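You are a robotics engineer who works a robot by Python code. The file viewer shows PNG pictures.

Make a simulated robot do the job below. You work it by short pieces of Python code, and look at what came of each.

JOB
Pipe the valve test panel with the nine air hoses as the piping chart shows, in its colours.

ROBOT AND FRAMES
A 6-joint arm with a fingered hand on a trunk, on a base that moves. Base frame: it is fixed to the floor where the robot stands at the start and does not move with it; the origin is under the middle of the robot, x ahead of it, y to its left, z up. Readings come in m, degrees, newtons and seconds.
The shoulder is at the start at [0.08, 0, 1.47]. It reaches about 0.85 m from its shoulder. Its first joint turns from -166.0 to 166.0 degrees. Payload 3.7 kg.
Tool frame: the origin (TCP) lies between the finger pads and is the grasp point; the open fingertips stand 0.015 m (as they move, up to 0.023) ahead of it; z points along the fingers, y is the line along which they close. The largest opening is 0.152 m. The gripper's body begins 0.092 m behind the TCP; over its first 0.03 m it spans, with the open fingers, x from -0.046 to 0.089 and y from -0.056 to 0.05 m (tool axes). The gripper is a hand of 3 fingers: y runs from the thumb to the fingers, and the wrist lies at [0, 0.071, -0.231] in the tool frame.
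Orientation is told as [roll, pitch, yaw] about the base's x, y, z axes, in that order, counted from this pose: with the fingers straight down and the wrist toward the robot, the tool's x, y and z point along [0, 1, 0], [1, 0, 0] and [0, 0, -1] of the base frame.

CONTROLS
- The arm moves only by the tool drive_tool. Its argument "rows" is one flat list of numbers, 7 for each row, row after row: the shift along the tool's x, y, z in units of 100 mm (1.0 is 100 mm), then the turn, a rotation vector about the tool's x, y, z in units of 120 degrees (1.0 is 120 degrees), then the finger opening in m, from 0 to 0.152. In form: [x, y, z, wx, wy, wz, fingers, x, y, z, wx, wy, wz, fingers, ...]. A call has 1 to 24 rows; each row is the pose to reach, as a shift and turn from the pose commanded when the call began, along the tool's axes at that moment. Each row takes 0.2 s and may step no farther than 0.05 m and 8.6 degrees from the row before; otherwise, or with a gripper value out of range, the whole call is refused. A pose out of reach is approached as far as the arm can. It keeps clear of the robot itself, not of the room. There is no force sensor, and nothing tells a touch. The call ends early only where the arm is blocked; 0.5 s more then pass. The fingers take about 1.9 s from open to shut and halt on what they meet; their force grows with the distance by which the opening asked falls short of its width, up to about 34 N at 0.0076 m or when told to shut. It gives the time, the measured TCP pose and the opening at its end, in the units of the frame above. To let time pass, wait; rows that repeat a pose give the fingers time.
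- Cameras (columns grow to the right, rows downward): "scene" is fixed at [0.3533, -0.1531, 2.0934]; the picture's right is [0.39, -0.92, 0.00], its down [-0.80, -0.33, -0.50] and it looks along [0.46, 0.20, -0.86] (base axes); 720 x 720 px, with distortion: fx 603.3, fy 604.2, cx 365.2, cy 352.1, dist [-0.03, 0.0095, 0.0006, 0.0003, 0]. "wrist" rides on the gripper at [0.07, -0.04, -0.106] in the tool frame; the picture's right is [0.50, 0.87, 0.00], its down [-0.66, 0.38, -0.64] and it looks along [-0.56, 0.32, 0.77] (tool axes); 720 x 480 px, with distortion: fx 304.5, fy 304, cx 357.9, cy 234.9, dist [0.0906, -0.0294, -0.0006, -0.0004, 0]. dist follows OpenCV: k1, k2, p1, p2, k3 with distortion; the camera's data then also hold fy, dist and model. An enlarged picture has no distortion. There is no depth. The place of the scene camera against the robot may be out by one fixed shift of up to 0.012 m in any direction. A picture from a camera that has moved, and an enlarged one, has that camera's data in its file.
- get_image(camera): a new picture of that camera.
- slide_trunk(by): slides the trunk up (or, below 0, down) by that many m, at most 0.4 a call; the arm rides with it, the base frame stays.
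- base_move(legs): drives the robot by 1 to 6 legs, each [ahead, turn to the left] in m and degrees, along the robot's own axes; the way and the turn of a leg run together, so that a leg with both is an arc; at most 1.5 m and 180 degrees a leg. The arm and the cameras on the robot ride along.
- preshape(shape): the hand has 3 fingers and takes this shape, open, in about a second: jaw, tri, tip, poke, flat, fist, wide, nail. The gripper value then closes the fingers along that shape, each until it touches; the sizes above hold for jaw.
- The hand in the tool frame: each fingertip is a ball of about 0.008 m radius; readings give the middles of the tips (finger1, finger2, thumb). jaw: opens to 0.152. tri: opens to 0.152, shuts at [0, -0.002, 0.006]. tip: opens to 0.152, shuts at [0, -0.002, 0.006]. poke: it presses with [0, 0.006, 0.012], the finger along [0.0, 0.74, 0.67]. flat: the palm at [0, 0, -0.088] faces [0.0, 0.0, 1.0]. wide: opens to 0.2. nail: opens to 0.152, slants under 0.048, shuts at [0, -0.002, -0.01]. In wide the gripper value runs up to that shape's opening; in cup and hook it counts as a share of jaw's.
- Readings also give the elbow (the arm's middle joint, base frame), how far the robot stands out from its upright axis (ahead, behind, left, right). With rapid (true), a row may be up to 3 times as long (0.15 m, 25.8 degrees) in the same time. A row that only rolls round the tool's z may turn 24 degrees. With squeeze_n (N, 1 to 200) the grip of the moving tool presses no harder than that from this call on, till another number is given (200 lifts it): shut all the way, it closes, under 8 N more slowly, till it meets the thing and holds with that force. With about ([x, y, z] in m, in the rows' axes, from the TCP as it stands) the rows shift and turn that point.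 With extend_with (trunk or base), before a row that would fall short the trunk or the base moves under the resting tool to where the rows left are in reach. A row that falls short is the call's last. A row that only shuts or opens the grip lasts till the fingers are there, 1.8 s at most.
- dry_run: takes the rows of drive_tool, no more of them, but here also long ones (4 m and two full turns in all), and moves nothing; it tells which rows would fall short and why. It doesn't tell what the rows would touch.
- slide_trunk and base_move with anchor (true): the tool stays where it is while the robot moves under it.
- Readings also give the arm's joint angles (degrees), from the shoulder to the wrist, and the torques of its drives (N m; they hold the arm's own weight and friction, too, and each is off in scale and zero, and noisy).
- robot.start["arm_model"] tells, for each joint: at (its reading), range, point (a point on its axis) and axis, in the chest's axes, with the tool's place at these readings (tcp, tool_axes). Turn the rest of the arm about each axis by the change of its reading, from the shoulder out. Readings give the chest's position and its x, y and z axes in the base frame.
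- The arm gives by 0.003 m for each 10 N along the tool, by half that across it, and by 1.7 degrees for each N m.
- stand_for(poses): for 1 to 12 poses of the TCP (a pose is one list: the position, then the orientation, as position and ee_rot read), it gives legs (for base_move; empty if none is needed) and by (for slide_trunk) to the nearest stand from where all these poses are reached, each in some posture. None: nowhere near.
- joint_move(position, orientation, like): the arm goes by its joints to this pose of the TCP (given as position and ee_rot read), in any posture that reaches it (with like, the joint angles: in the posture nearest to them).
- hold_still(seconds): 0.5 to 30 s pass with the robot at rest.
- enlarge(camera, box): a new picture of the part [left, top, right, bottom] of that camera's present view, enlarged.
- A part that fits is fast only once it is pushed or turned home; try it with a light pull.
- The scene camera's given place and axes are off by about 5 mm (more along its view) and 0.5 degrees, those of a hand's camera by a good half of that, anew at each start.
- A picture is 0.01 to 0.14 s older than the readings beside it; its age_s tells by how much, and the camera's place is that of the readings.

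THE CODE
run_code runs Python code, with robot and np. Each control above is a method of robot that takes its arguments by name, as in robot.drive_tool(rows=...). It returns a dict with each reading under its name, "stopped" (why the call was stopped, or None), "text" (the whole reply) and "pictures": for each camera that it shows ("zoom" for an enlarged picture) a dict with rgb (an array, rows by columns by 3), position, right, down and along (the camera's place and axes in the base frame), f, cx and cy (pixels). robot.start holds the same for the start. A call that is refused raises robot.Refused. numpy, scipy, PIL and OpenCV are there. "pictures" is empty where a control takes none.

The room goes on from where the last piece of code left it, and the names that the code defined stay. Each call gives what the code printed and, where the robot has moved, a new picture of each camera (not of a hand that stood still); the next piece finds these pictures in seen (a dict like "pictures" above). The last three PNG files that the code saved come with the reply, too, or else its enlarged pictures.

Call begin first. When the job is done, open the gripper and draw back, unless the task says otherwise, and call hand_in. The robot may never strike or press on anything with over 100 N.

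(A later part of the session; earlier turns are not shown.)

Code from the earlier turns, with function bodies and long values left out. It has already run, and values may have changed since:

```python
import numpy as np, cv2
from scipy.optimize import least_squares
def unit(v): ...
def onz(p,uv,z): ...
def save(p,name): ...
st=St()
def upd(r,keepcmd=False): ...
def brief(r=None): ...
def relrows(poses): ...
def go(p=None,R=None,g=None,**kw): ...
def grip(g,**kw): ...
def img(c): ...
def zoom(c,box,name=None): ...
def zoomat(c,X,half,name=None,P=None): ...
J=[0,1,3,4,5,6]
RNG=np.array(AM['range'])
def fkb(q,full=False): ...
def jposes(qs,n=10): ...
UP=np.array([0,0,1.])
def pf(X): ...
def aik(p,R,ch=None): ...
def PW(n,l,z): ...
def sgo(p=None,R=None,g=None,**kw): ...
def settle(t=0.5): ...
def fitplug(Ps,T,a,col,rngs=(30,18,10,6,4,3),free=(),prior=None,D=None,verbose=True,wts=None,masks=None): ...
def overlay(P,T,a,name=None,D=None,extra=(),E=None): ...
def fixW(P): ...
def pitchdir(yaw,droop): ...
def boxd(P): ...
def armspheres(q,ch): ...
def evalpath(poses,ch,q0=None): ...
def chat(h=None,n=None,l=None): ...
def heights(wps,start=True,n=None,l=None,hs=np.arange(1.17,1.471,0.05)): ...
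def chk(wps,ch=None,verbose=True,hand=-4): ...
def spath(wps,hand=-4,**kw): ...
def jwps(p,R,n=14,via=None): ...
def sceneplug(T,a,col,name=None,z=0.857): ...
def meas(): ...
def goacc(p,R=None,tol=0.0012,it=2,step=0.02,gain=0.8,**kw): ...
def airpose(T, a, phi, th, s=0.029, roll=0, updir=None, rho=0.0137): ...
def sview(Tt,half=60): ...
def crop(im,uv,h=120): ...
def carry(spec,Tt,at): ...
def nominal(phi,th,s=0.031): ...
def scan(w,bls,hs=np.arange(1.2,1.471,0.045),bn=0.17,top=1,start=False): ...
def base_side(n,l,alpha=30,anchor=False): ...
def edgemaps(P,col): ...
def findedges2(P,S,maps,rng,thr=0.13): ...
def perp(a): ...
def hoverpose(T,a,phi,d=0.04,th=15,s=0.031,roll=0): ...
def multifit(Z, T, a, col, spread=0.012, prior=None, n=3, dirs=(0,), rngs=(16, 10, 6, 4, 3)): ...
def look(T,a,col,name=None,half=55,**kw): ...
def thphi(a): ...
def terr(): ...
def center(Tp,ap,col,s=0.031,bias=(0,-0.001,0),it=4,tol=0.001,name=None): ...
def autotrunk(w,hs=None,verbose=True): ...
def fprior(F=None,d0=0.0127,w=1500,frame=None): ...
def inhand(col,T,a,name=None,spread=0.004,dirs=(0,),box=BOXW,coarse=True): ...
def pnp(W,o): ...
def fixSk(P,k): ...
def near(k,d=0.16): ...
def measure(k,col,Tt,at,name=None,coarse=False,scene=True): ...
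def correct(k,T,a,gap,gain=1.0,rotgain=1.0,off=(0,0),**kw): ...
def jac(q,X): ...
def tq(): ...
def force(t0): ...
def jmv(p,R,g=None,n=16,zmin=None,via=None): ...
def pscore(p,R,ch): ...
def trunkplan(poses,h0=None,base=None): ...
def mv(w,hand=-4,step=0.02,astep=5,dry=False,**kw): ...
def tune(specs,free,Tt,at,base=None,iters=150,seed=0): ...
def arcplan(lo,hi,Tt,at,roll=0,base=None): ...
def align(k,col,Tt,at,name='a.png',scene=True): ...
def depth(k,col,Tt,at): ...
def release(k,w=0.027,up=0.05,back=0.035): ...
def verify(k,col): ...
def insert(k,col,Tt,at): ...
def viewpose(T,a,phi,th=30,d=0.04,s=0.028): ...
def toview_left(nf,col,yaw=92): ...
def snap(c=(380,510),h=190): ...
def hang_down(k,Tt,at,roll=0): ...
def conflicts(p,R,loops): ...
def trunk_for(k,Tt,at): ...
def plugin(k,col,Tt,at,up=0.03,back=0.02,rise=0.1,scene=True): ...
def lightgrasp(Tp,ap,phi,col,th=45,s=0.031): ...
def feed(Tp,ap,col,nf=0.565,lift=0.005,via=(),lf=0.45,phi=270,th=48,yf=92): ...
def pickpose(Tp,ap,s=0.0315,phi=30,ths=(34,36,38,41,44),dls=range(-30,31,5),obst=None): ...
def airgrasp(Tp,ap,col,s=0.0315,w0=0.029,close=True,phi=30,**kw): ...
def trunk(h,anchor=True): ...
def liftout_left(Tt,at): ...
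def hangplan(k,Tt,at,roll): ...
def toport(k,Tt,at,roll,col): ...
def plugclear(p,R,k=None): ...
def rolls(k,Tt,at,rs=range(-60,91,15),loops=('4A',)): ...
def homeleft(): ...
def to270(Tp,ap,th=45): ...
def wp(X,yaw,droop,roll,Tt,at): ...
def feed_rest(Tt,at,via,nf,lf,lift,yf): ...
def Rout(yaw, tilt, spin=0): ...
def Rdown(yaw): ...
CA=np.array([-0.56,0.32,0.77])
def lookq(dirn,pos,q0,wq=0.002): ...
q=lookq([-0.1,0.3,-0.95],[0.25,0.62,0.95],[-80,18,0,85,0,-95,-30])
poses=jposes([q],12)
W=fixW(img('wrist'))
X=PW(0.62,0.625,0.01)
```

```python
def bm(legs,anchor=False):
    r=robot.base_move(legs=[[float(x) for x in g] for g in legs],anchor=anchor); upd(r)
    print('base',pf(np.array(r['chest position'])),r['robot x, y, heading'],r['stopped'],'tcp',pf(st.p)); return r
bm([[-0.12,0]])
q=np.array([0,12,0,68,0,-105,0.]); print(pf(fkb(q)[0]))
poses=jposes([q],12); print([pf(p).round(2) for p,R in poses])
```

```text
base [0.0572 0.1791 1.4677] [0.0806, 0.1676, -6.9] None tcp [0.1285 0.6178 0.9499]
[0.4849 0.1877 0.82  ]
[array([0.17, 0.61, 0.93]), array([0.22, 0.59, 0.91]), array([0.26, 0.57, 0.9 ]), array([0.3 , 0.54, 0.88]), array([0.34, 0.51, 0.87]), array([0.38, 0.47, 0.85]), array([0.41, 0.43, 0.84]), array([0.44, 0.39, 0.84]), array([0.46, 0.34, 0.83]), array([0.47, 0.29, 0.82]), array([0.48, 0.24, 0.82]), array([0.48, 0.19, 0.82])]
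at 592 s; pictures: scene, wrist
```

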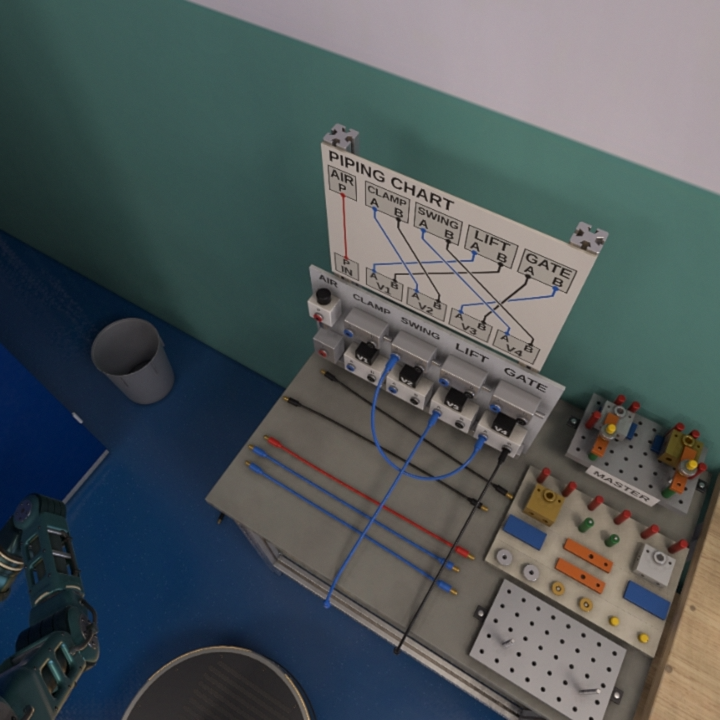

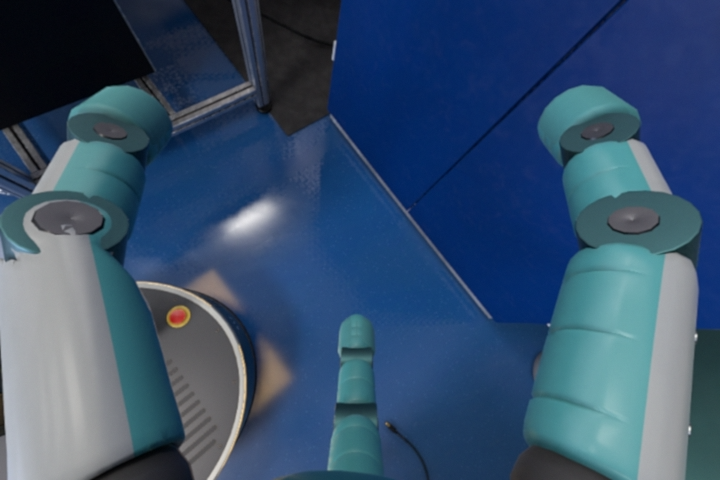

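```python
q=np.array([0,-5,0,112,0,-108,0.]); print(pf(fkb(q)[0]))
poses=jposes([q],14); print([pf(p).round(2) for p,R in poses])
spath([(p,R,0.05) for p,R in poses],step=0.05,astep=8.5,hand=40)
print(st.r['stands out'])
base_side(0.08,0.63,alpha=55)
print(st.r['stands out'])
```

```text
[0.4926 0.1879 0.9437]
[array([0.17, 0.61, 0.94]), array([0.21, 0.6 , 0.93]), array([0.24, 0.58, 0.92]), array([0.28, 0.56, 0.91]), array([0.32, 0.54, 0.91]), array([0.35, 0.51, 0.9 ]), array([0.38, 0.48, 0.9 ]), array([0.41, 0.44, 0.9 ]), array([0.44, 0.41, 0.9 ]), array([0.46, 0.37, 0.91]), array([0.47, 0.32, 0.91]), array([0.49, 0.28, 0.92]), array([0.49, 0.23, 0.93]), array([0.49, 0.19, 0.94])]
t 595.2 p [0.5145 0.1165 0.9458] rpy [-0.4, -38.7, -6.7] w 0.0508 q [0.0, -4.5, 0.0, 111.9, -0.2, -108.7, 0.0] stop None
  err [ 0.4135 -0.2546  2.1074] mm 0.4 deg
[0.468, 0.268, 0.304, 0.304]
base [0.0722 0.621  1.4694] [0.1573, 0.6033, -5.4] None tcp [0.5101 0.6411 0.9459]
[0.468, 0.268, 0.304, 0.304]
at 608 s; pictures: scene, wrist
```

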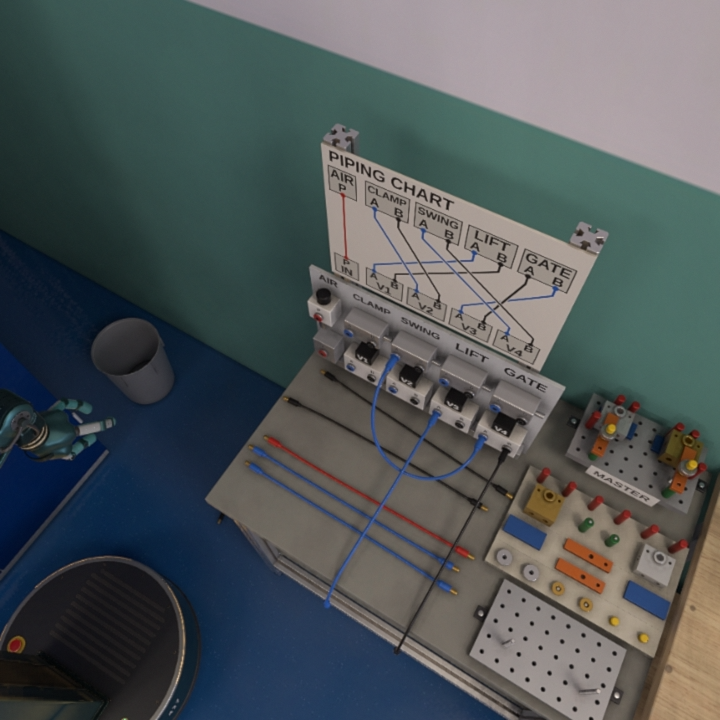

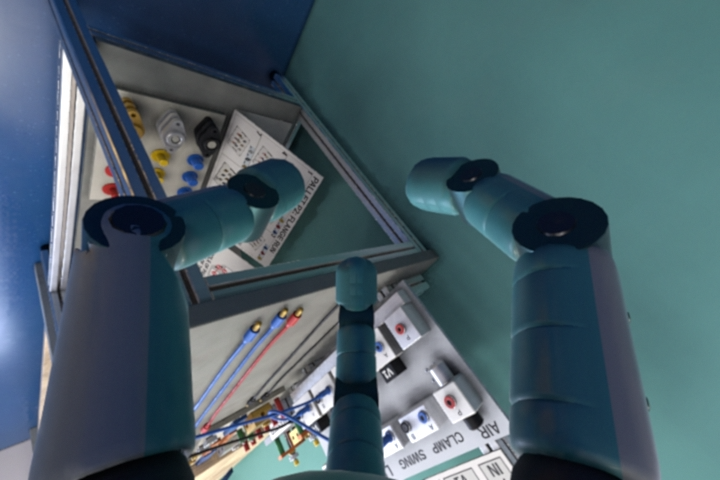

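```python
p=PW(0.50,0.63,0.92); R=Rdown(90)
print(aik(p,R)[0])
w=jwps(p,R); print([pf(x[0]).round(2) for x in w])
spath(w,step=0.05,astep=8.5,hand=40)
bm([[0.11,0]])
upd(robot.slide_trunk(by=-0.4)); brief(); print(st.r['stands out'])
```

```text
(array([  -9.5613,    9.739 ,    0.    ,   90.3974,  -40.7005, -105.6311,  -87.1742]), np.float64(9.368898847736858))
[array([0.51, 0.64, 0.94]), array([0.52, 0.65, 0.94]), array([0.52, 0.65, 0.94]), array([0.52, 0.65, 0.94]), array([0.52, 0.65, 0.93]), array([0.52, 0.65, 0.93]), array([0.52, 0.65, 0.93]), array([0.52, 0.65, 0.92]), array([0.52, 0.65, 0.92]), array([0.51, 0.65, 0.92]), array([0.51, 0.65, 0.92]), array([0.51, 0.64, 0.92]), array([0.5 , 0.64, 0.92]), array([0.5 , 0.63, 0.92])]
t 611.2 p [0.5834 0.5557 0.9203] rpy [0.2, 0.3, 81.9] w 0.0508 q [-10.0, 10.0, 0.0, 90.5, -41.0, -106.4, -87.3] stop None
  err [-0.2347  2.2829  0.3   ] mm 0.36 deg
base [0.1811 0.6247 1.4678] [0.2632, 0.5966, -5.4] None tcp [0.6105 0.635  0.9202]
t 618.5 p [0.6922 0.5446 0.5207] rpy [0.0, 0.2, 81.6] w 0.0508 q [-10.0, 10.0, 0.0, 90.7, -41.0, -106.5, -87.1] stop None
[0.498, 0.268, 0.304, 0.304]
at 619 s; pictures: scene, wrist
```

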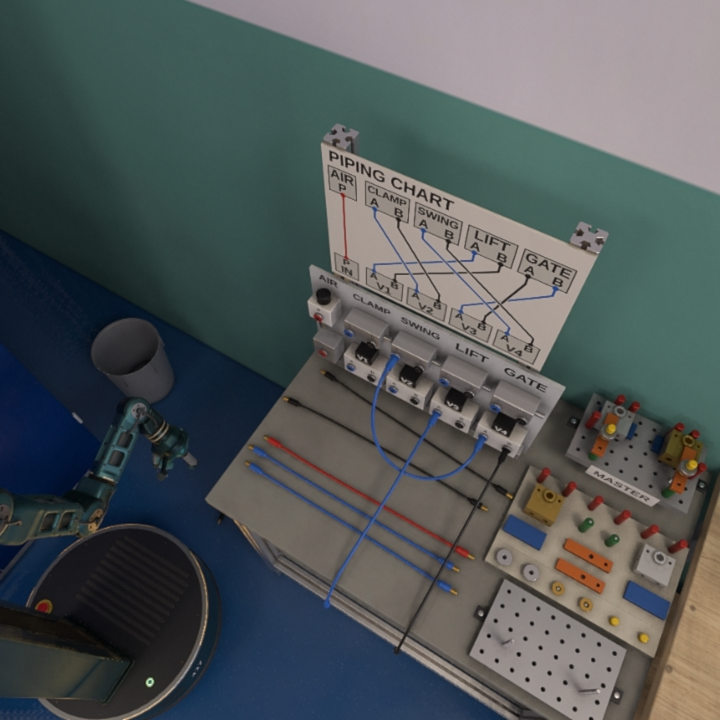

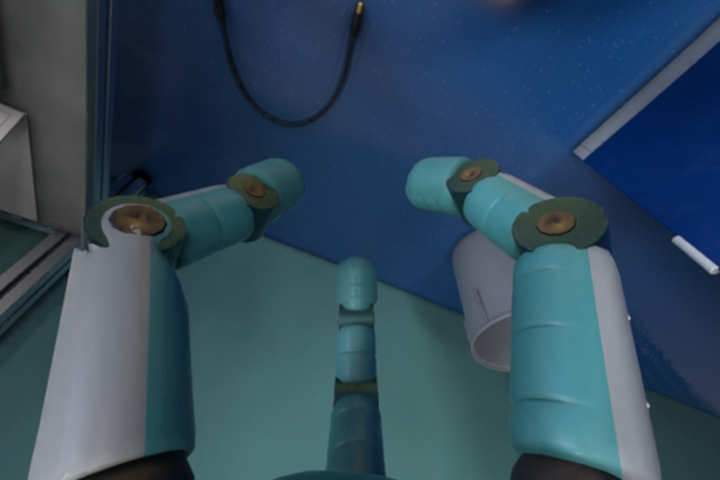

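```python
W=fixW(img('wrist'))
print(pf(onz(W,(361,2),0.007)),pf(onz(W,(354,37),0.007)),pf(onz(W,(290,124),0.004)))
upd(robot.slide_trunk(by=-0.38)); brief()
r=robot.preshape(shape='nail'); upd(r); st.g=0.152; grip(0.045); print(st.r['fingertips'])
```

```text
[0.5695 0.6185 0.007 ] [0.614  0.6307 0.007 ] [0.8044 0.5891 0.004 ]
t 623.9 p [0.6923 0.544  0.1421] rpy [0.0, 0.2, 81.6] w 0.0508 q [-10.0, 10.0, 0.0, 90.7, -41.0, -106.6, -87.2] stop None
t 627.6 p [0.6921 0.544  0.1401] rpy [0.0, 0.2, 81.6] w 0.0469 q [-10.0, 10.0, 0.0, 90.6, -41.0, -106.5, -87.1] stop None
  err [-0.2  0.  -1.5] mm 0.0 deg
[[0.0261, 0.0149, -0.0098], [-0.0261, 0.0155, -0.0099], [-0.0002, -0.0312, -0.0087]]
at 628 s; pictures: scene, wrist
```

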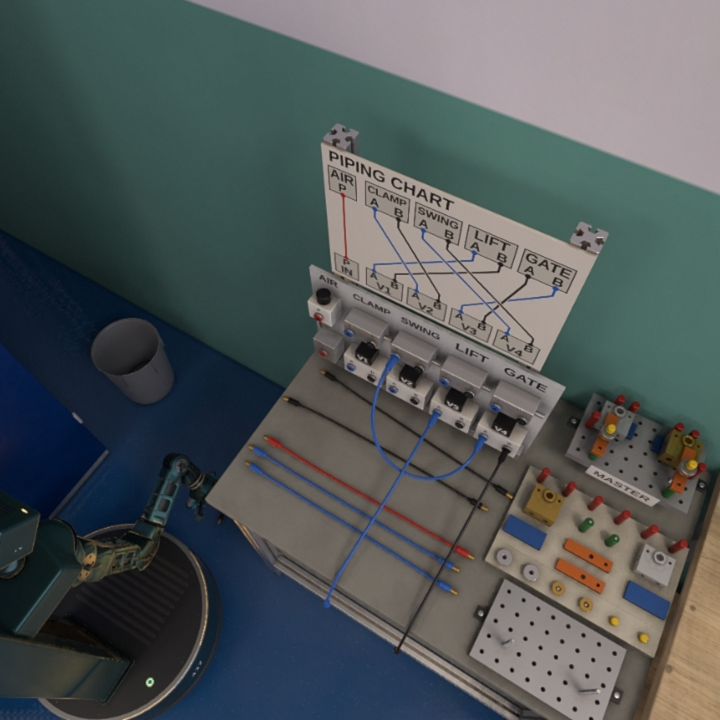

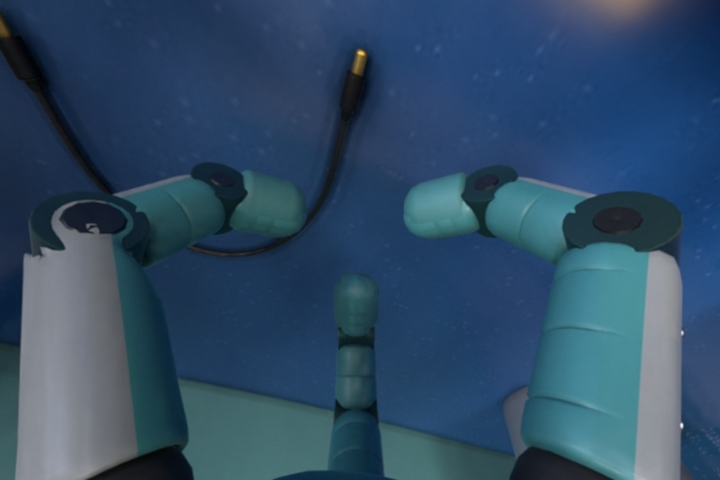

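```python
W=fixW(img('wrist'))
T=onz(W,(361,50),0.007); B=onz(W,(346,118),0.005); a=unit((T-B)*[1,1,0])
Z=fixW(zoomat('wrist',T-a*0.03,60,P=W))
T,a,_=fitplug([Z],T,a,'black',rngs=(20,14,9,6,4),prior=lambda T,a:[(T[2]-0.007)*300,a[2]*50],verbose=False)
overlay(Z,T,a,'a.png',E=st.fitdat[0][2]); print(pf(T),pf(a),len(st.fitdat[0][1]))
zoom('wrist',(230,150,480,320),'b.png');
```

```text
[ 0.5757  0.621  -0.0143] [-0.9711 -0.2292 -0.0666] 113
at 628 s; pictures: a.png, b.png
```

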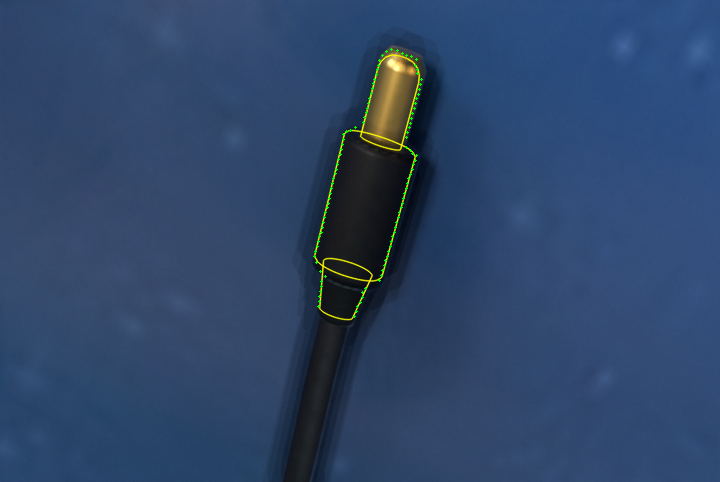

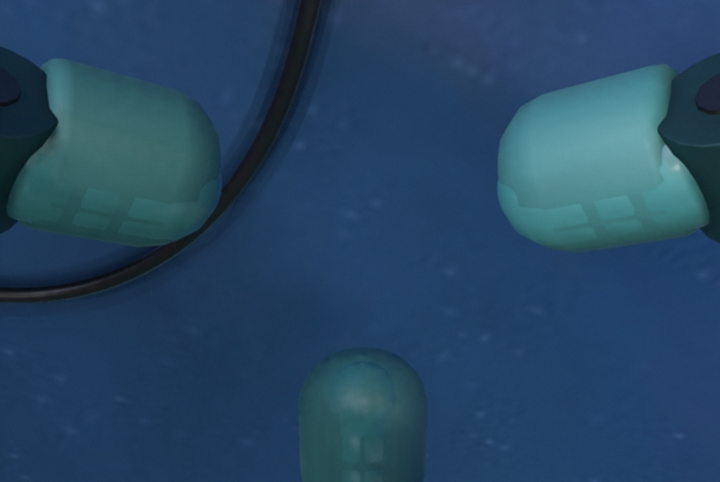

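```python
def flatfit(T,a,col,z,name=None,half=60):
    W=fixW(img('wrist')); Z=fixW(zoomat('wrist',T-a*0.025,half,P=W))
    T,a=multifit(Z,T,a,col,spread=0.004,prior=lambda T,a:[(T[2]-z)*2e4,a[2]*300])
    T,a,_=fitplug([Z],T,a,col,rngs=(9,6,4),prior=lambda T,a:[(T[2]-z)*2e4,a[2]*300],verbose=False)
    if name: overlay(Z,T,a,name,E=st.fitdat[0][2])
    print('flat',pf(T),pf(a),len(st.fitdat[0][1])); return T,a
def nailpose(T,a,ztcp,s=0.0265,dy=0.0045):
    x=unit(a*[1,1,0]); z=-UP; y=np.cross(z,x); R=np.array([x,y,z]).T
    p=T-x*s+y*dy; p[2]=ztcp; return p,R
T=onz(W,(361,50),0.007); a=unit((T-B)*[1,1,0])
T,a=flatfit(T,a,'black',0.007)
p,R=nailpose(T,a,0.04); print(aik(p,R)[0],aik(p-UP*0.045,R)[0])
sgo(p,R,0.036,step=0.02); settle()
T,a=flatfit(T,a,'black',0.007,'a.png')
print(st.r['fingertips'])
```

```text
fit n [(120, 120)] med res 0.57 {}
flat [0.5713 0.6192 0.007 ] [-0.971  -0.2391  0.0007] 122
(array([ -9.5017,   6.6669,   0.    ,  72.8033, -40.5878, -80.8675, -84.4592]), np.float64(34.13249678336362)) (array([ -9.5017,  10.6267,   0.    ,  56.6948, -42.5589, -71.764 , -76.1689]), np.float64(43.23601192789481))
t 629.5 p [0.679  0.5408 0.0377] rpy [0.3, -0.1, 95.9] w 0.0356 q [-9.7, 7.1, 0.0, 71.8, -40.6, -80.7, -84.3] stop None
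  err [ 0.4072  1.0108 -2.3   ] mm 0.35 deg
fit n [(148, 156)] med res 0.59 {}
flat [0.5716 0.6207 0.007 ] [-0.9711 -0.238   0.0185] 148
[[0.022, 0.0131, -0.0091], [-0.0221, 0.0127, -0.0096], [0.0004, -0.0257, -0.0093]]
at 630 s; pictures: scene, wrist, a.png
```

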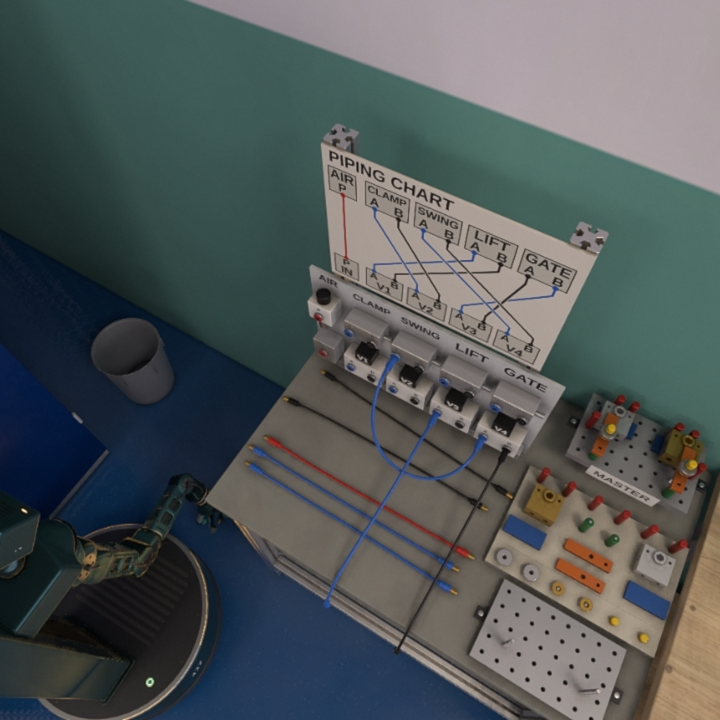

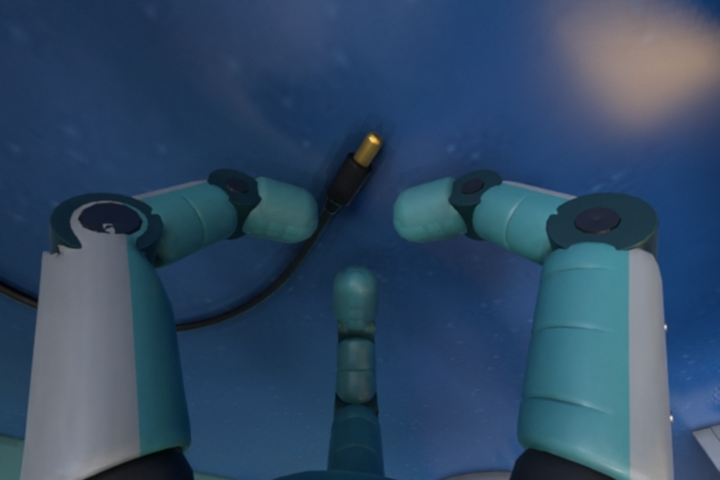

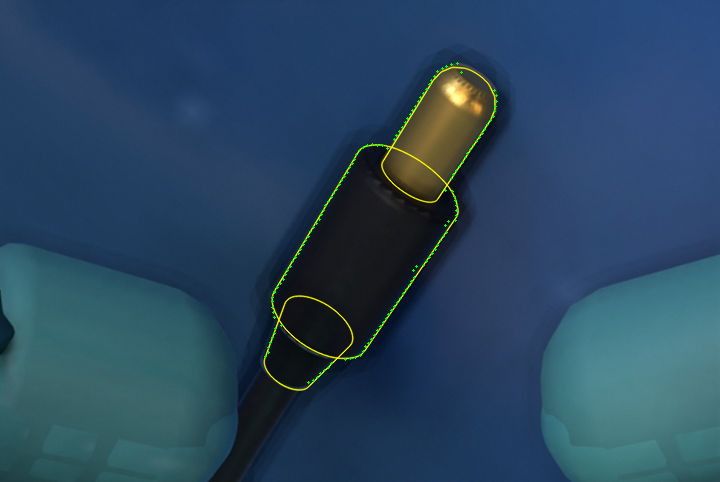

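```python
p,R=nailpose(T,a,0.016); goacc(p,R); settle()
t0=tq(); pc=st.cp.copy()
for z in (0.010,0.006,0.003,0.001,-0.001,-0.003):
    go(pc+UP*(z-0.016),step=0.004,quiet=True); settle(); F=force(t0); m_=meas()[0]
    print(z,(m_-p)[:2]*1e3,round(m_[2]*1e3,1),np.round(F,1),st.r['fingertips'][2])
    if abs(F[2])>5: break
zoom('wrist',(250,130,460,290),'a.png');
```

```text
!! None clock: 632.2
position: [0.6794, 0.5403, 0.0151]
ee_rot: [0.2, 0.1, 95.8]
grip_width: 0.0356
shape: nail
fingertips: [[0.022, 0.0131, -0.0091], [-0.0221, 0.0127, -0.0096], [0.0004, -0.0257, -0.0093]]
joint angles: [-9.7, 8.7, 0.0, 64.4, -41.4, -76.3, -80.3]
joint torques: [0.15, 8.12, -0.36, 3.7, -0.59, -0.16, 0.0]
elbow: [0.4329, 0.591, 0.3546]
out of reach, approached as far as the arm can: row 2 (row 2: the arm would meet the robot's body; short by 0.005 m and 0.0 degrees)
joints allow a turn about the tool's z of: [200.0, 0.0]
trunk travel left (down, up): [-0.048, 0.792]
robot x, y, headin
0.01 [ 1.0428 -0.5939] 15.5 [ 0.1 -0.2 -0.5] [0.0004, -0.0257, -0.0093]
!! None clock: 633.3
position: [0.6794, 0.5403, 0.0151]
ee_rot: [0.2, 0.1, 95.8]
grip_width: 0.0356
shape: nail
fingertips: [[0.022, 0.0131, -0.0091], [-0.0221, 0.0127, -0.0096], [0.0004, -0.0257, -0.0093]]
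joint angles: [-9.7, 8.7, 0.0, 64.4, -41.4, -76.3, -80.3]
joint torques: [0.11, 7.56, -0.2, 3.89, -0.52, -0.24, -0.02]
elbow: [0.4329, 0.5919, 0.3573]
out of reach, approached as far as the arm can: row 1 (row 1: the arm would meet the robot's body; short by 0.003 m and 0.0 degrees)
joints allow a turn about the tool's z of: [200.0, 0.0]
trunk travel left (down, up): [-0.048, 0.792]
robot x, y, hea
0.006 [ 0.937  -0.5889] 15.4 [ 0.2 -0.2 -0.7] [0.0004, -0.0257, -0.0093]
!! None clock: 634.4
position: [0.6795, 0.5403, 0.0152]
ee_rot: [0.2, 0.1, 95.8]
grip_width: 0.0356
shape: nail
fingertips: [[0.022, 0.0131, -0.0091], [-0.0221, 0.0127, -0.0096], [0.0004, -0.0257, -0.0093]]
joint angles: [-9.7, 8.7, 0.0, 64.4, -41.4, -76.3, -80.3]
joint torques: [0.17, 7.75, -0.22, 3.92, -0.54, -0.23, -0.03]
elbow: [0.4329, 0.5919, 0.3573]
out of reach, approached as far as the arm can: row 1 (row 1: the arm would meet the robot's body; short by 0.003 m and 0.0 degrees)
joints allow a turn about the tool's z of: [200.0, 0.0]
trunk travel left (down, up): [-0.048, 0.792]
robot x, y, he
0.003 [ 0.9894 -0.5896] 15.5 [ 0.2 -0.2 -0.5] [0.0004, -0.0257, -0.0093]
!! None clock: 635.5
position: [0.6795, 0.5403, 0.0151]
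ee_rot: [0.2, 0.1, 95.8]
grip_width: 0.0356
shape: nail
fingertips: [[0.022, 0.0131, -0.0091], [-0.0221, 0.0127, -0.0096], [0.0004, -0.0257, -0.0093]]
joint angles: [-9.7, 8.7, 0.0, 64.4, -41.4, -76.3, -80.3]
joint torques: [0.2, 7.69, -0.23, 3.97, -0.53, -0.24, -0.04]
elbow: [0.4329, 0.5919, 0.3573]
out of reach, approached as far as the arm can: row 1 (row 1: the arm would meet the robot's body; short by 0.003 m and 0.0 degrees)
joints allow a turn about the tool's z of: [200.0, 0.0]
trunk travel left (down, up): [-0.048, 0.792]
robot x, y, hea
0.001 [ 0.9876 -0.5918] 15.4 [ 0.2 -0.1 -0.6] [0.0004, -0.0257, -0.0093]
!! None clock: 636.5
position: [0.6795, 0.5403, 0.0152]
ee_rot: [0.2, 0.1, 95.8]
grip_width: 0.0356
shape: nail
fingertips: [[0.022, 0.0131, -0.0091], [-0.0221, 0.0127, -0.0096], [0.0004, -0.0257, -0.0093]]
joint angles: [-9.7, 8.7, 0.0, 64.4, -41.4, -76.3, -80.3]
joint torques: [0.18, 7.71, -0.18, 3.84, -0.54, -0.24, -0.02]
elbow: [0.4329, 0.5919, 0.3573]
out of reach, approached as far as the arm can: row 1 (row 1: the arm would meet the robot's body; short by 0.004 m and 0.0 degrees)
joints allow a turn about the tool's z of: [200.0, 0.0]
trunk travel left (down, up): [-0.048, 0.792]
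robot x, y, he
-0.001 [ 0.9876 -0.5918] 15.4 [ 0.1 -0.1 -0.4] [0.0004, -0.0257, -0.0093]
!! None clock: 637.5
position: [0.6795, 0.5403, 0.0151]
ee_rot: [0.2, 0.1, 95.8]
grip_width: 0.0356
shape: nail
fingertips: [[0.022, 0.0131, -0.0091], [-0.0221, 0.0127, -0.0096], [0.0004, -0.0257, -0.0093]]
joint angles: [-9.7, 8.7, 0.0, 64.4, -41.4, -76.3, -80.3]
joint torques: [0.14, 7.8, -0.26, 3.95, -0.52, -0.23, -0.01]
elbow: [0.4329, 0.5919, 0.3573]
out of reach, approached as far as the arm can: row 1 (row 1: the arm would meet the robot's body; short by 0.004 m and 0.0 degrees)
joints allow a turn about the tool's z of: [200.0, 0.0]
trunk travel left (down, up): [-0.048, 0.792]
robot x, y, hea
-0.003 [ 0.987  -0.5889] 15.4 [ 0.2 -0.2 -0.6] [0.0004, -0.0257, -0.0093]
at 638 s; pictures: scene, wrist, a.png
```

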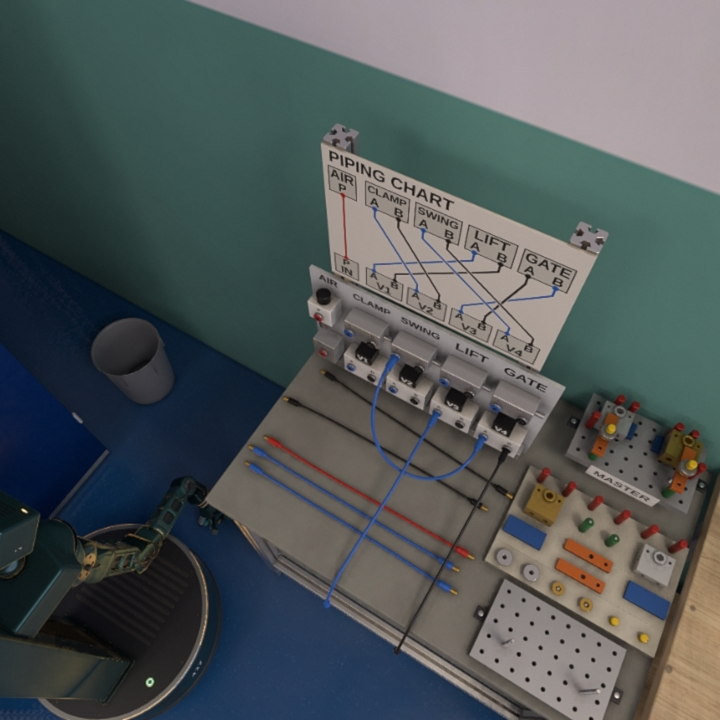

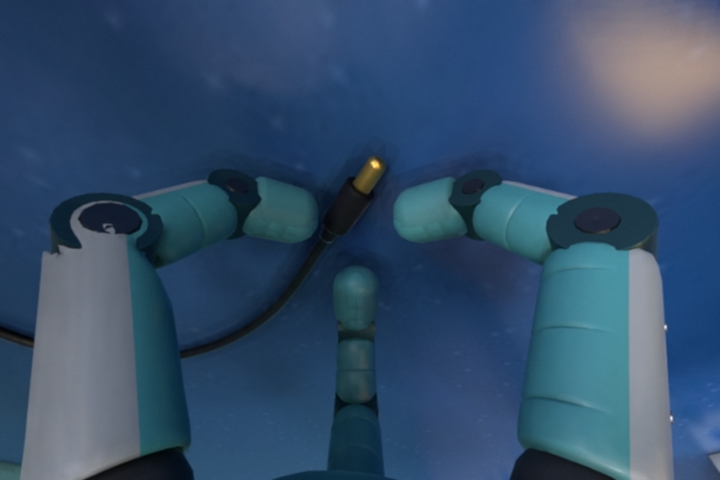

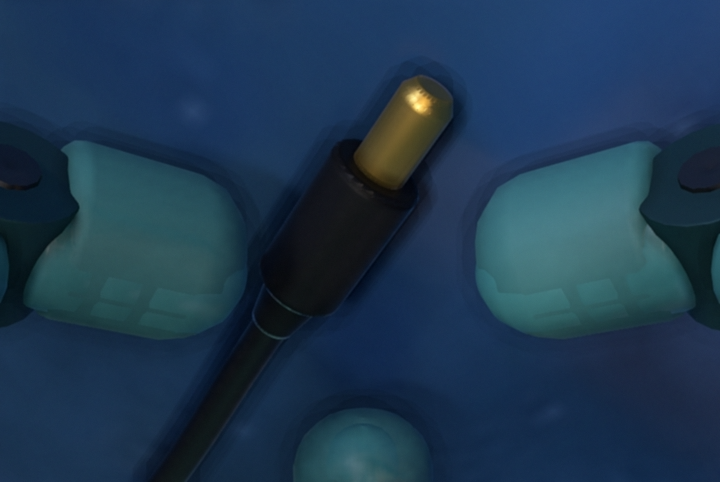

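```python
go(st.cp+UP*0.035,quiet=True)
bm([[-0.05,0]])
upd(robot.slide_trunk(by=-0.0)) if 0 else None
p,R=nailpose(T,a,0.05); sgo(p,R,quiet=True); trunk(0.65)
p,R=nailpose(T,a,0.03); print(aik(p-UP*0.035,R)[0]); sgo(p,R,quiet=True); settle()
T,a=flatfit(T,a,'black',0.007,'a.png')
p,R=nailpose(T,a,-0.003)
print(robot.dry_run(rows=relrows([(p,R,0.036)]))['text'])
```

```text
base [0.1307 0.6226 0.6862] [0.2168, 0.5982, -5.4] None tcp [0.5461 0.6289 0.0485]
(array([ -8.778 ,  18.4407,   0.    ,  52.3304, -41.9378, -73.8977, -79.0893]), np.float64(41.102295688444826))
!! None clock: 643.0
position: [0.6779, 0.5413, 0.0386]
ee_rot: [-0.1, -0.3, 95.8]
grip_width: 0.0356
shape: nail
fingertips: [[0.022, 0.0131, -0.0091], [-0.0221, 0.0127, -0.0096], [0.0004, -0.0257, -0.0093]]
joint angles: [-8.5, 14.4, 0.0, 68.9, -40.1, -82.9, -87.7]
joint torques: [-0.1, 9.4, -0.31, 4.41, -0.58, -0.15, -0.01]
elbow: [0.4156, 0.5952, 0.3357]
out of reach, approached as far as the arm can: row 1 (row 1: the arm would meet the robot's body; short by 0.009 m and 0.0 degrees)
joints allow a turn about the tool's z of: [200.0, 0.0]
trunk travel left (down, up): [-0.015, 0.825]
robot x, y, 
fit n [(144, 146)] med res 1.03 {}
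flat [0.5711 0.6197 0.007 ] [-0.9636 -0.2543  0.0821] 143
would fall short: row 1 (row 1: the arm would meet the robot's body; short by 0.041 m and 1.0 degrees; the last pose is in reach with the trunk moved by 0.05 m; with extend_with the robot looks for a place from which the rows are in reach)
fingertips at the last pose, as now bent (base frame): [[0.655, 0.551, 0.006], [0.699, 0.556, 0.006], [0.682, 0.515, 0.006]]
at 644 s; pictures: scene, wrist, a.png
```

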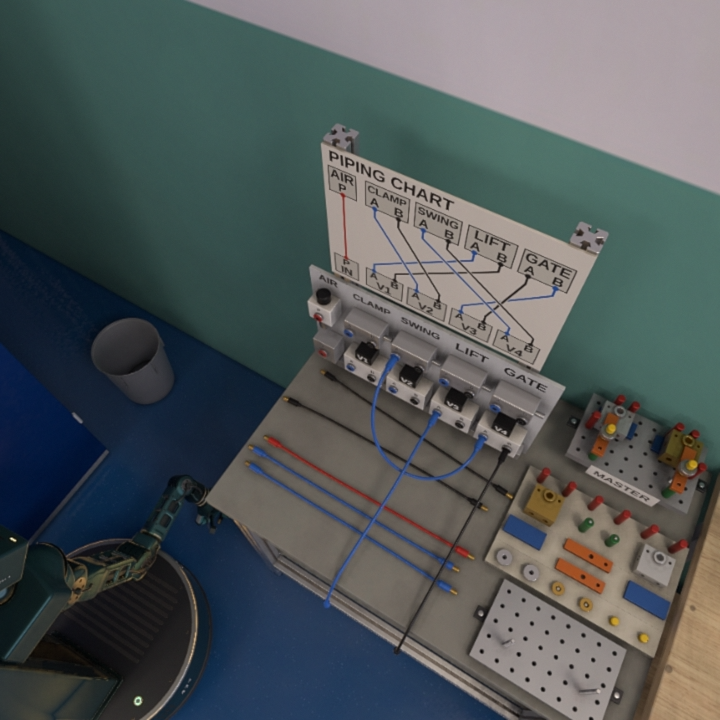

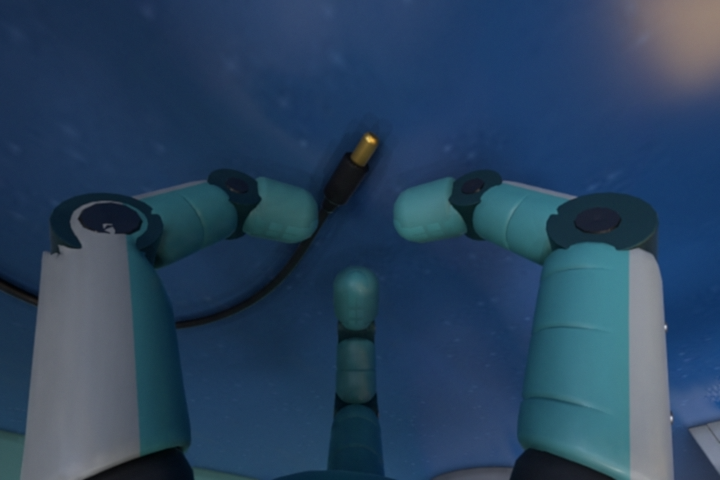

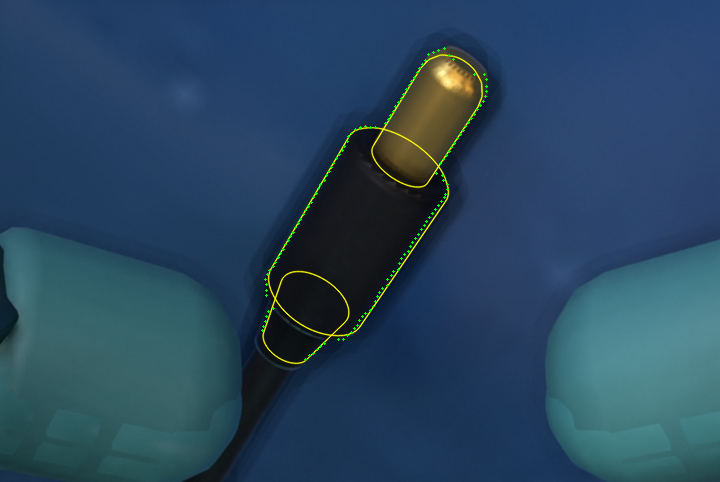

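```python
go(st.cp+UP*0.015,quiet=True)
trunk(0.705); bm([[0.03,0]])
p,R=nailpose(T,a,0.03); print(aik(p-UP*0.035,R)[0]); sgo(p,R,quiet=True); settle()
T,a=flatfit(T,a,'black',0.007,'a.png')
p,R=nailpose(T,a,-0.004)
print(robot.dry_run(rows=relrows([(p,R,0.036)]))['text'])
```

```text
base [0.1604 0.6257 0.7022] [0.2469, 0.5976, -5.4] None tcp [0.6242 0.6329 0.054 ]
(array([ -9.0582,  17.4193,   0.    ,  42.5115, -44.834 , -65.5363, -71.6527]), np.float64(40.51150210901147))
fit n [(152, 160)] med res 0.70 {}
flat [0.5706 0.6191 0.007 ] [-0.9731 -0.2304  0.0005] 151
every row is in reach
fingertips at the last pose, as now bent (base frame): [[0.655, 0.55, 0.006], [0.698, 0.554, 0.006], [0.68, 0.513, 0.006]]
at 648 s; pictures: scene, wrist, a.png
```

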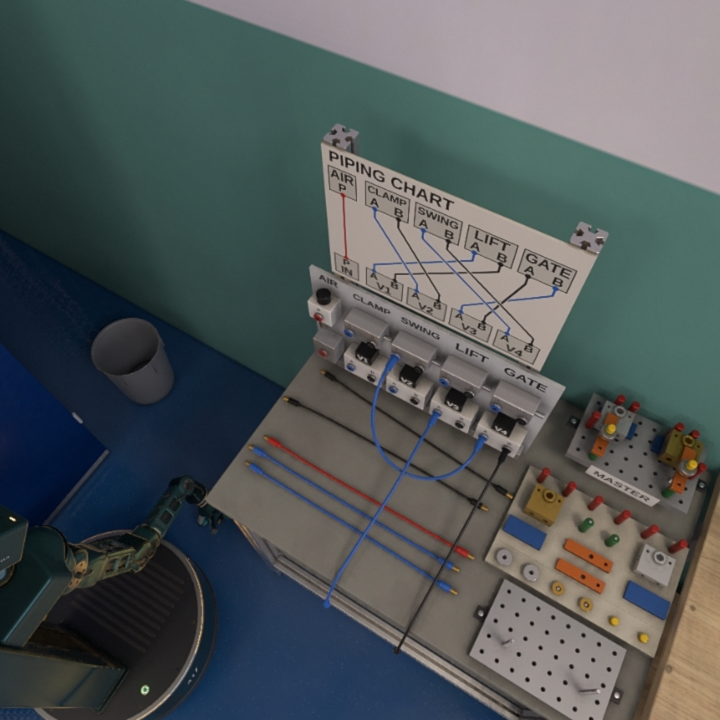

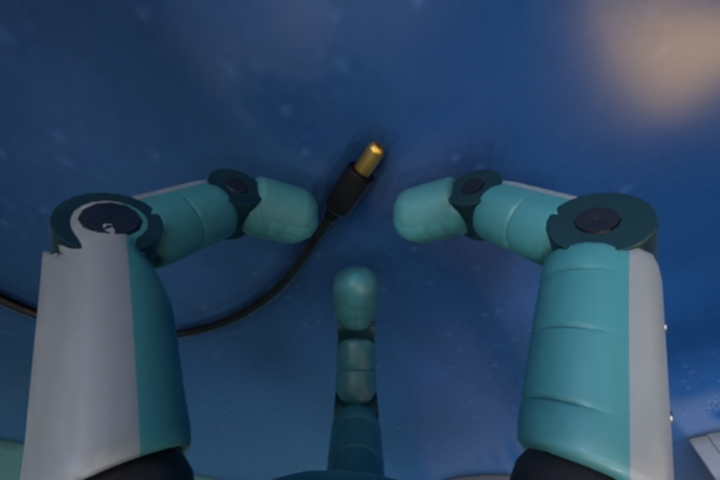

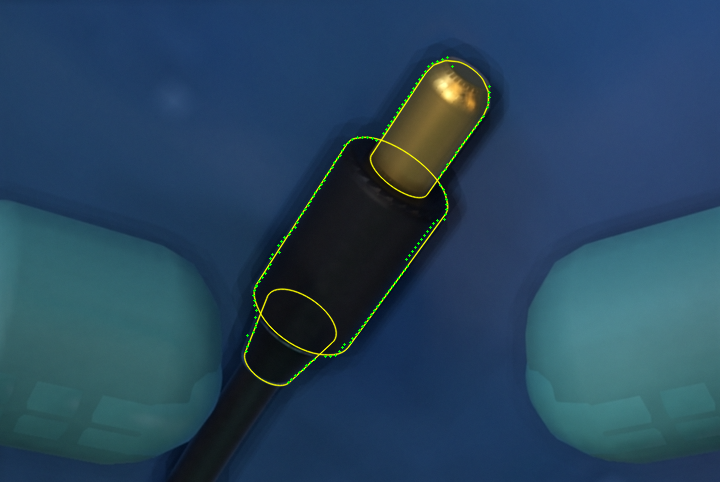

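```python
p,R=nailpose(T,a,0.016); goacc(p,R); settle()
t0=tq(); pc=st.cp.copy()
for z in (0.010,0.006,0.003,0.001,-0.001,-0.003,-0.005):
    go(pc+UP*(z-0.016),step=0.004,quiet=True); settle(); F=force(t0); m_=meas()[0]
    print(z,(m_-p)[:2]*1e3,round(m_[2]*1e3,1),np.round(F,1),st.r['fingertips'][2])
    if abs(F[2])>5 or not st.ok: break
zoom('wrist',(250,130,460,290),'a.png');
```

```text
0.01 [0.5259 1.4043] 10.8 [-0.1 -0.  -0.4] [0.0004, -0.0257, -0.0093]
0.006 [ 0.5163 -0.2551] 5.4 [-0.2 -0.1 -0.2] [0.0004, -0.0257, -0.0093]
0.003 [ 0.3356 -0.317 ] 2.6 [-0.2  0.  -0.1] [0.0004, -0.0257, -0.0093]
0.001 [-0.5579 -0.0177] 2.0 [-0.2 -0.2 -0.4] [0.0004, -0.0257, -0.0093]
-0.001 [ 0.4145 -1.6292] -0.0 [-0.3  0.  -0. ] [0.0004, -0.0257, -0.0093]
-0.003 [ 0.61   -0.8913] -2.2 [ 0.8 -0.2 -3.1] [0.0004, -0.0257, -0.0093]
-0.005 [ 0.7091 -1.0088] -2.3 [ 2.8 -0.5 -9.2] [0.0004, -0.0257, -0.0093]
at 660 s; pictures: scene, wrist, a.png
```

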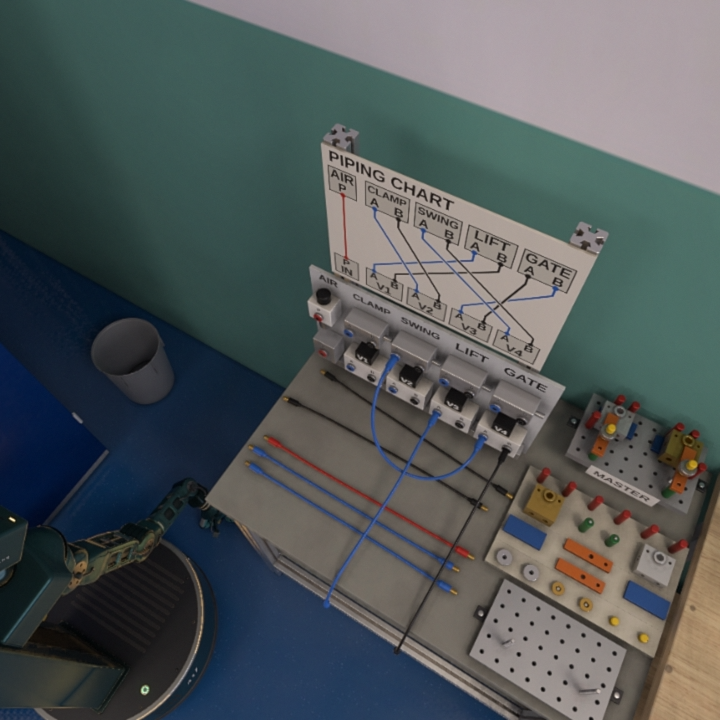

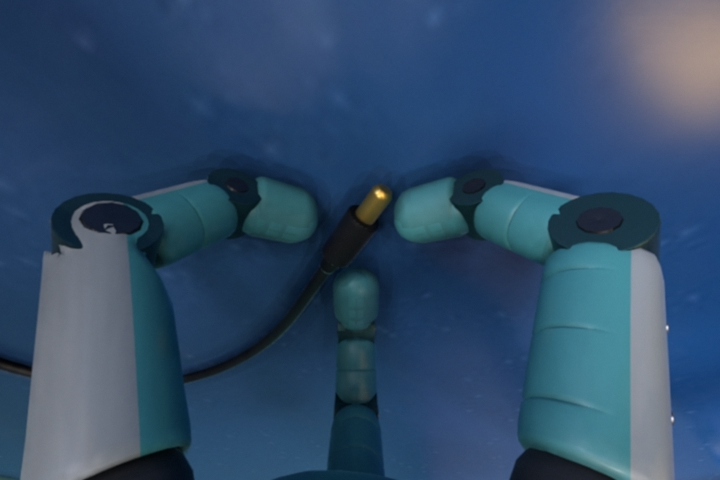

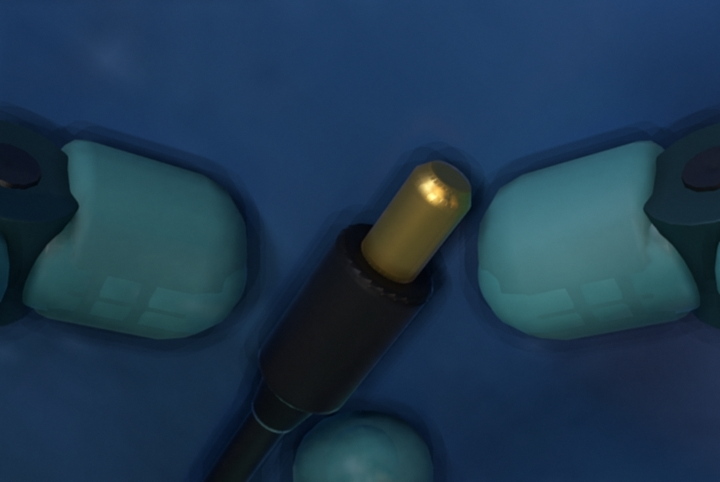

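```python
go(pc+UP*(-0.0028-0.016),quiet=True); settle(); print(force(t0),meas()[0][2])
grip(0.0,squeeze_n=5); settle(); print(st.r['fingertips'])
z1=zoom('wrist',(250,130,460,290))
go(st.cp+UP*0.04,step=0.008); settle(); print(st.r['fingertips'])
z2=zoom('wrist',(250,130,460,290))
save(np.hstack([z1['rgb'][:,100:620],z2['rgb'][:,100:620]]),'a.png')
```

```text
[ 1.3  1.4 -5.8] -0.0013115198139394043
t 662.3 p [ 0.678   0.5376 -0.0013] rpy [-0.2, 0.3, 95.3] w 0.0249 q [-9.0, 16.8, 0.0, 44.4, -44.5, -67.2, -71.4] stop None
  err [-0.4496 -1.3796  1.5222] mm 0.37 deg
[[0.0137, 0.0082, -0.0102], [-0.0127, 0.0077, -0.0103], [-0.0002, -0.0184, -0.0097]]
t 664.6 p [0.6764 0.5395 0.0357] rpy [-0.1, 0.3, 95.3] w 0.0159 q [-9.2, 11.5, 0.0, 62.0, -41.7, -76.3, -80.2] stop None
  err [-2.0496  0.5204 -1.4778] mm 0.32 deg
[[0.0132, 0.0072, -0.0116], [-0.0134, 0.0073, -0.01], [-0.0002, -0.0184, -0.0097]]
at 665 s; pictures: scene, wrist, a.png
```

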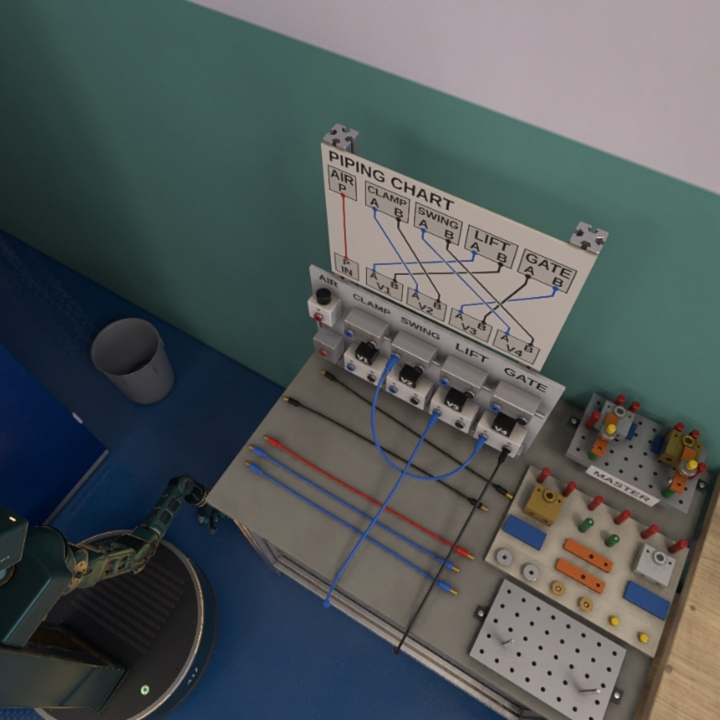

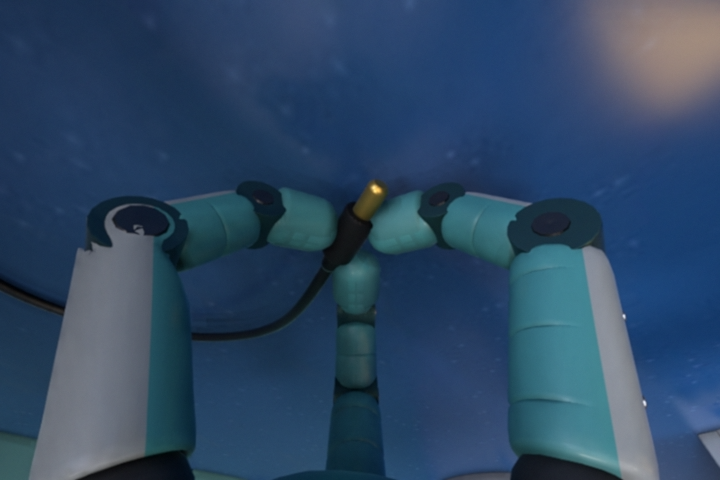

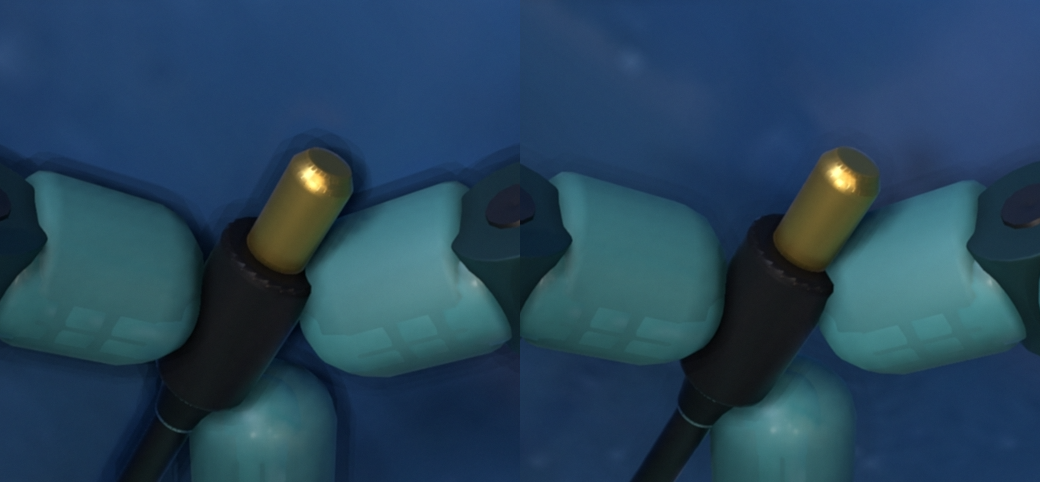

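```python
ims=[]
for by in (0.1,0.15,0.2):
    upd(robot.slide_trunk(by=by)); settle(1.0); print(pf(st.p),st.r['fingertips'],st.w)
    ims.append(zoom('wrist',(250,130,460,290))['rgb'][80:,180:540])
settle(3); ims.append(zoom('wrist',(250,130,460,290))['rgb'][80:,180:540])
save(np.hstack(ims),'a.png')
```

```text
[0.594  0.6285 0.1358] [[0.0126, 0.0076, -0.0099], [-0.0127, 0.0076, -0.0103], [-0.0002, -0.0184, -0.0097]] 0.0159
[0.5947 0.6295 0.286 ] [[0.0131, 0.0073, -0.0112], [-0.0123, 0.0077, -0.0096], [-0.0002, -0.0184, -0.0097]] 0.0167
[0.5934 0.6303 0.4866] [[0.0131, 0.0068, -0.0105], [-0.0115, 0.0071, -0.0097], [-0.0002, -0.0184, -0.0097]] 0.0163
at 680 s; pictures: scene, wrist, a.png
```

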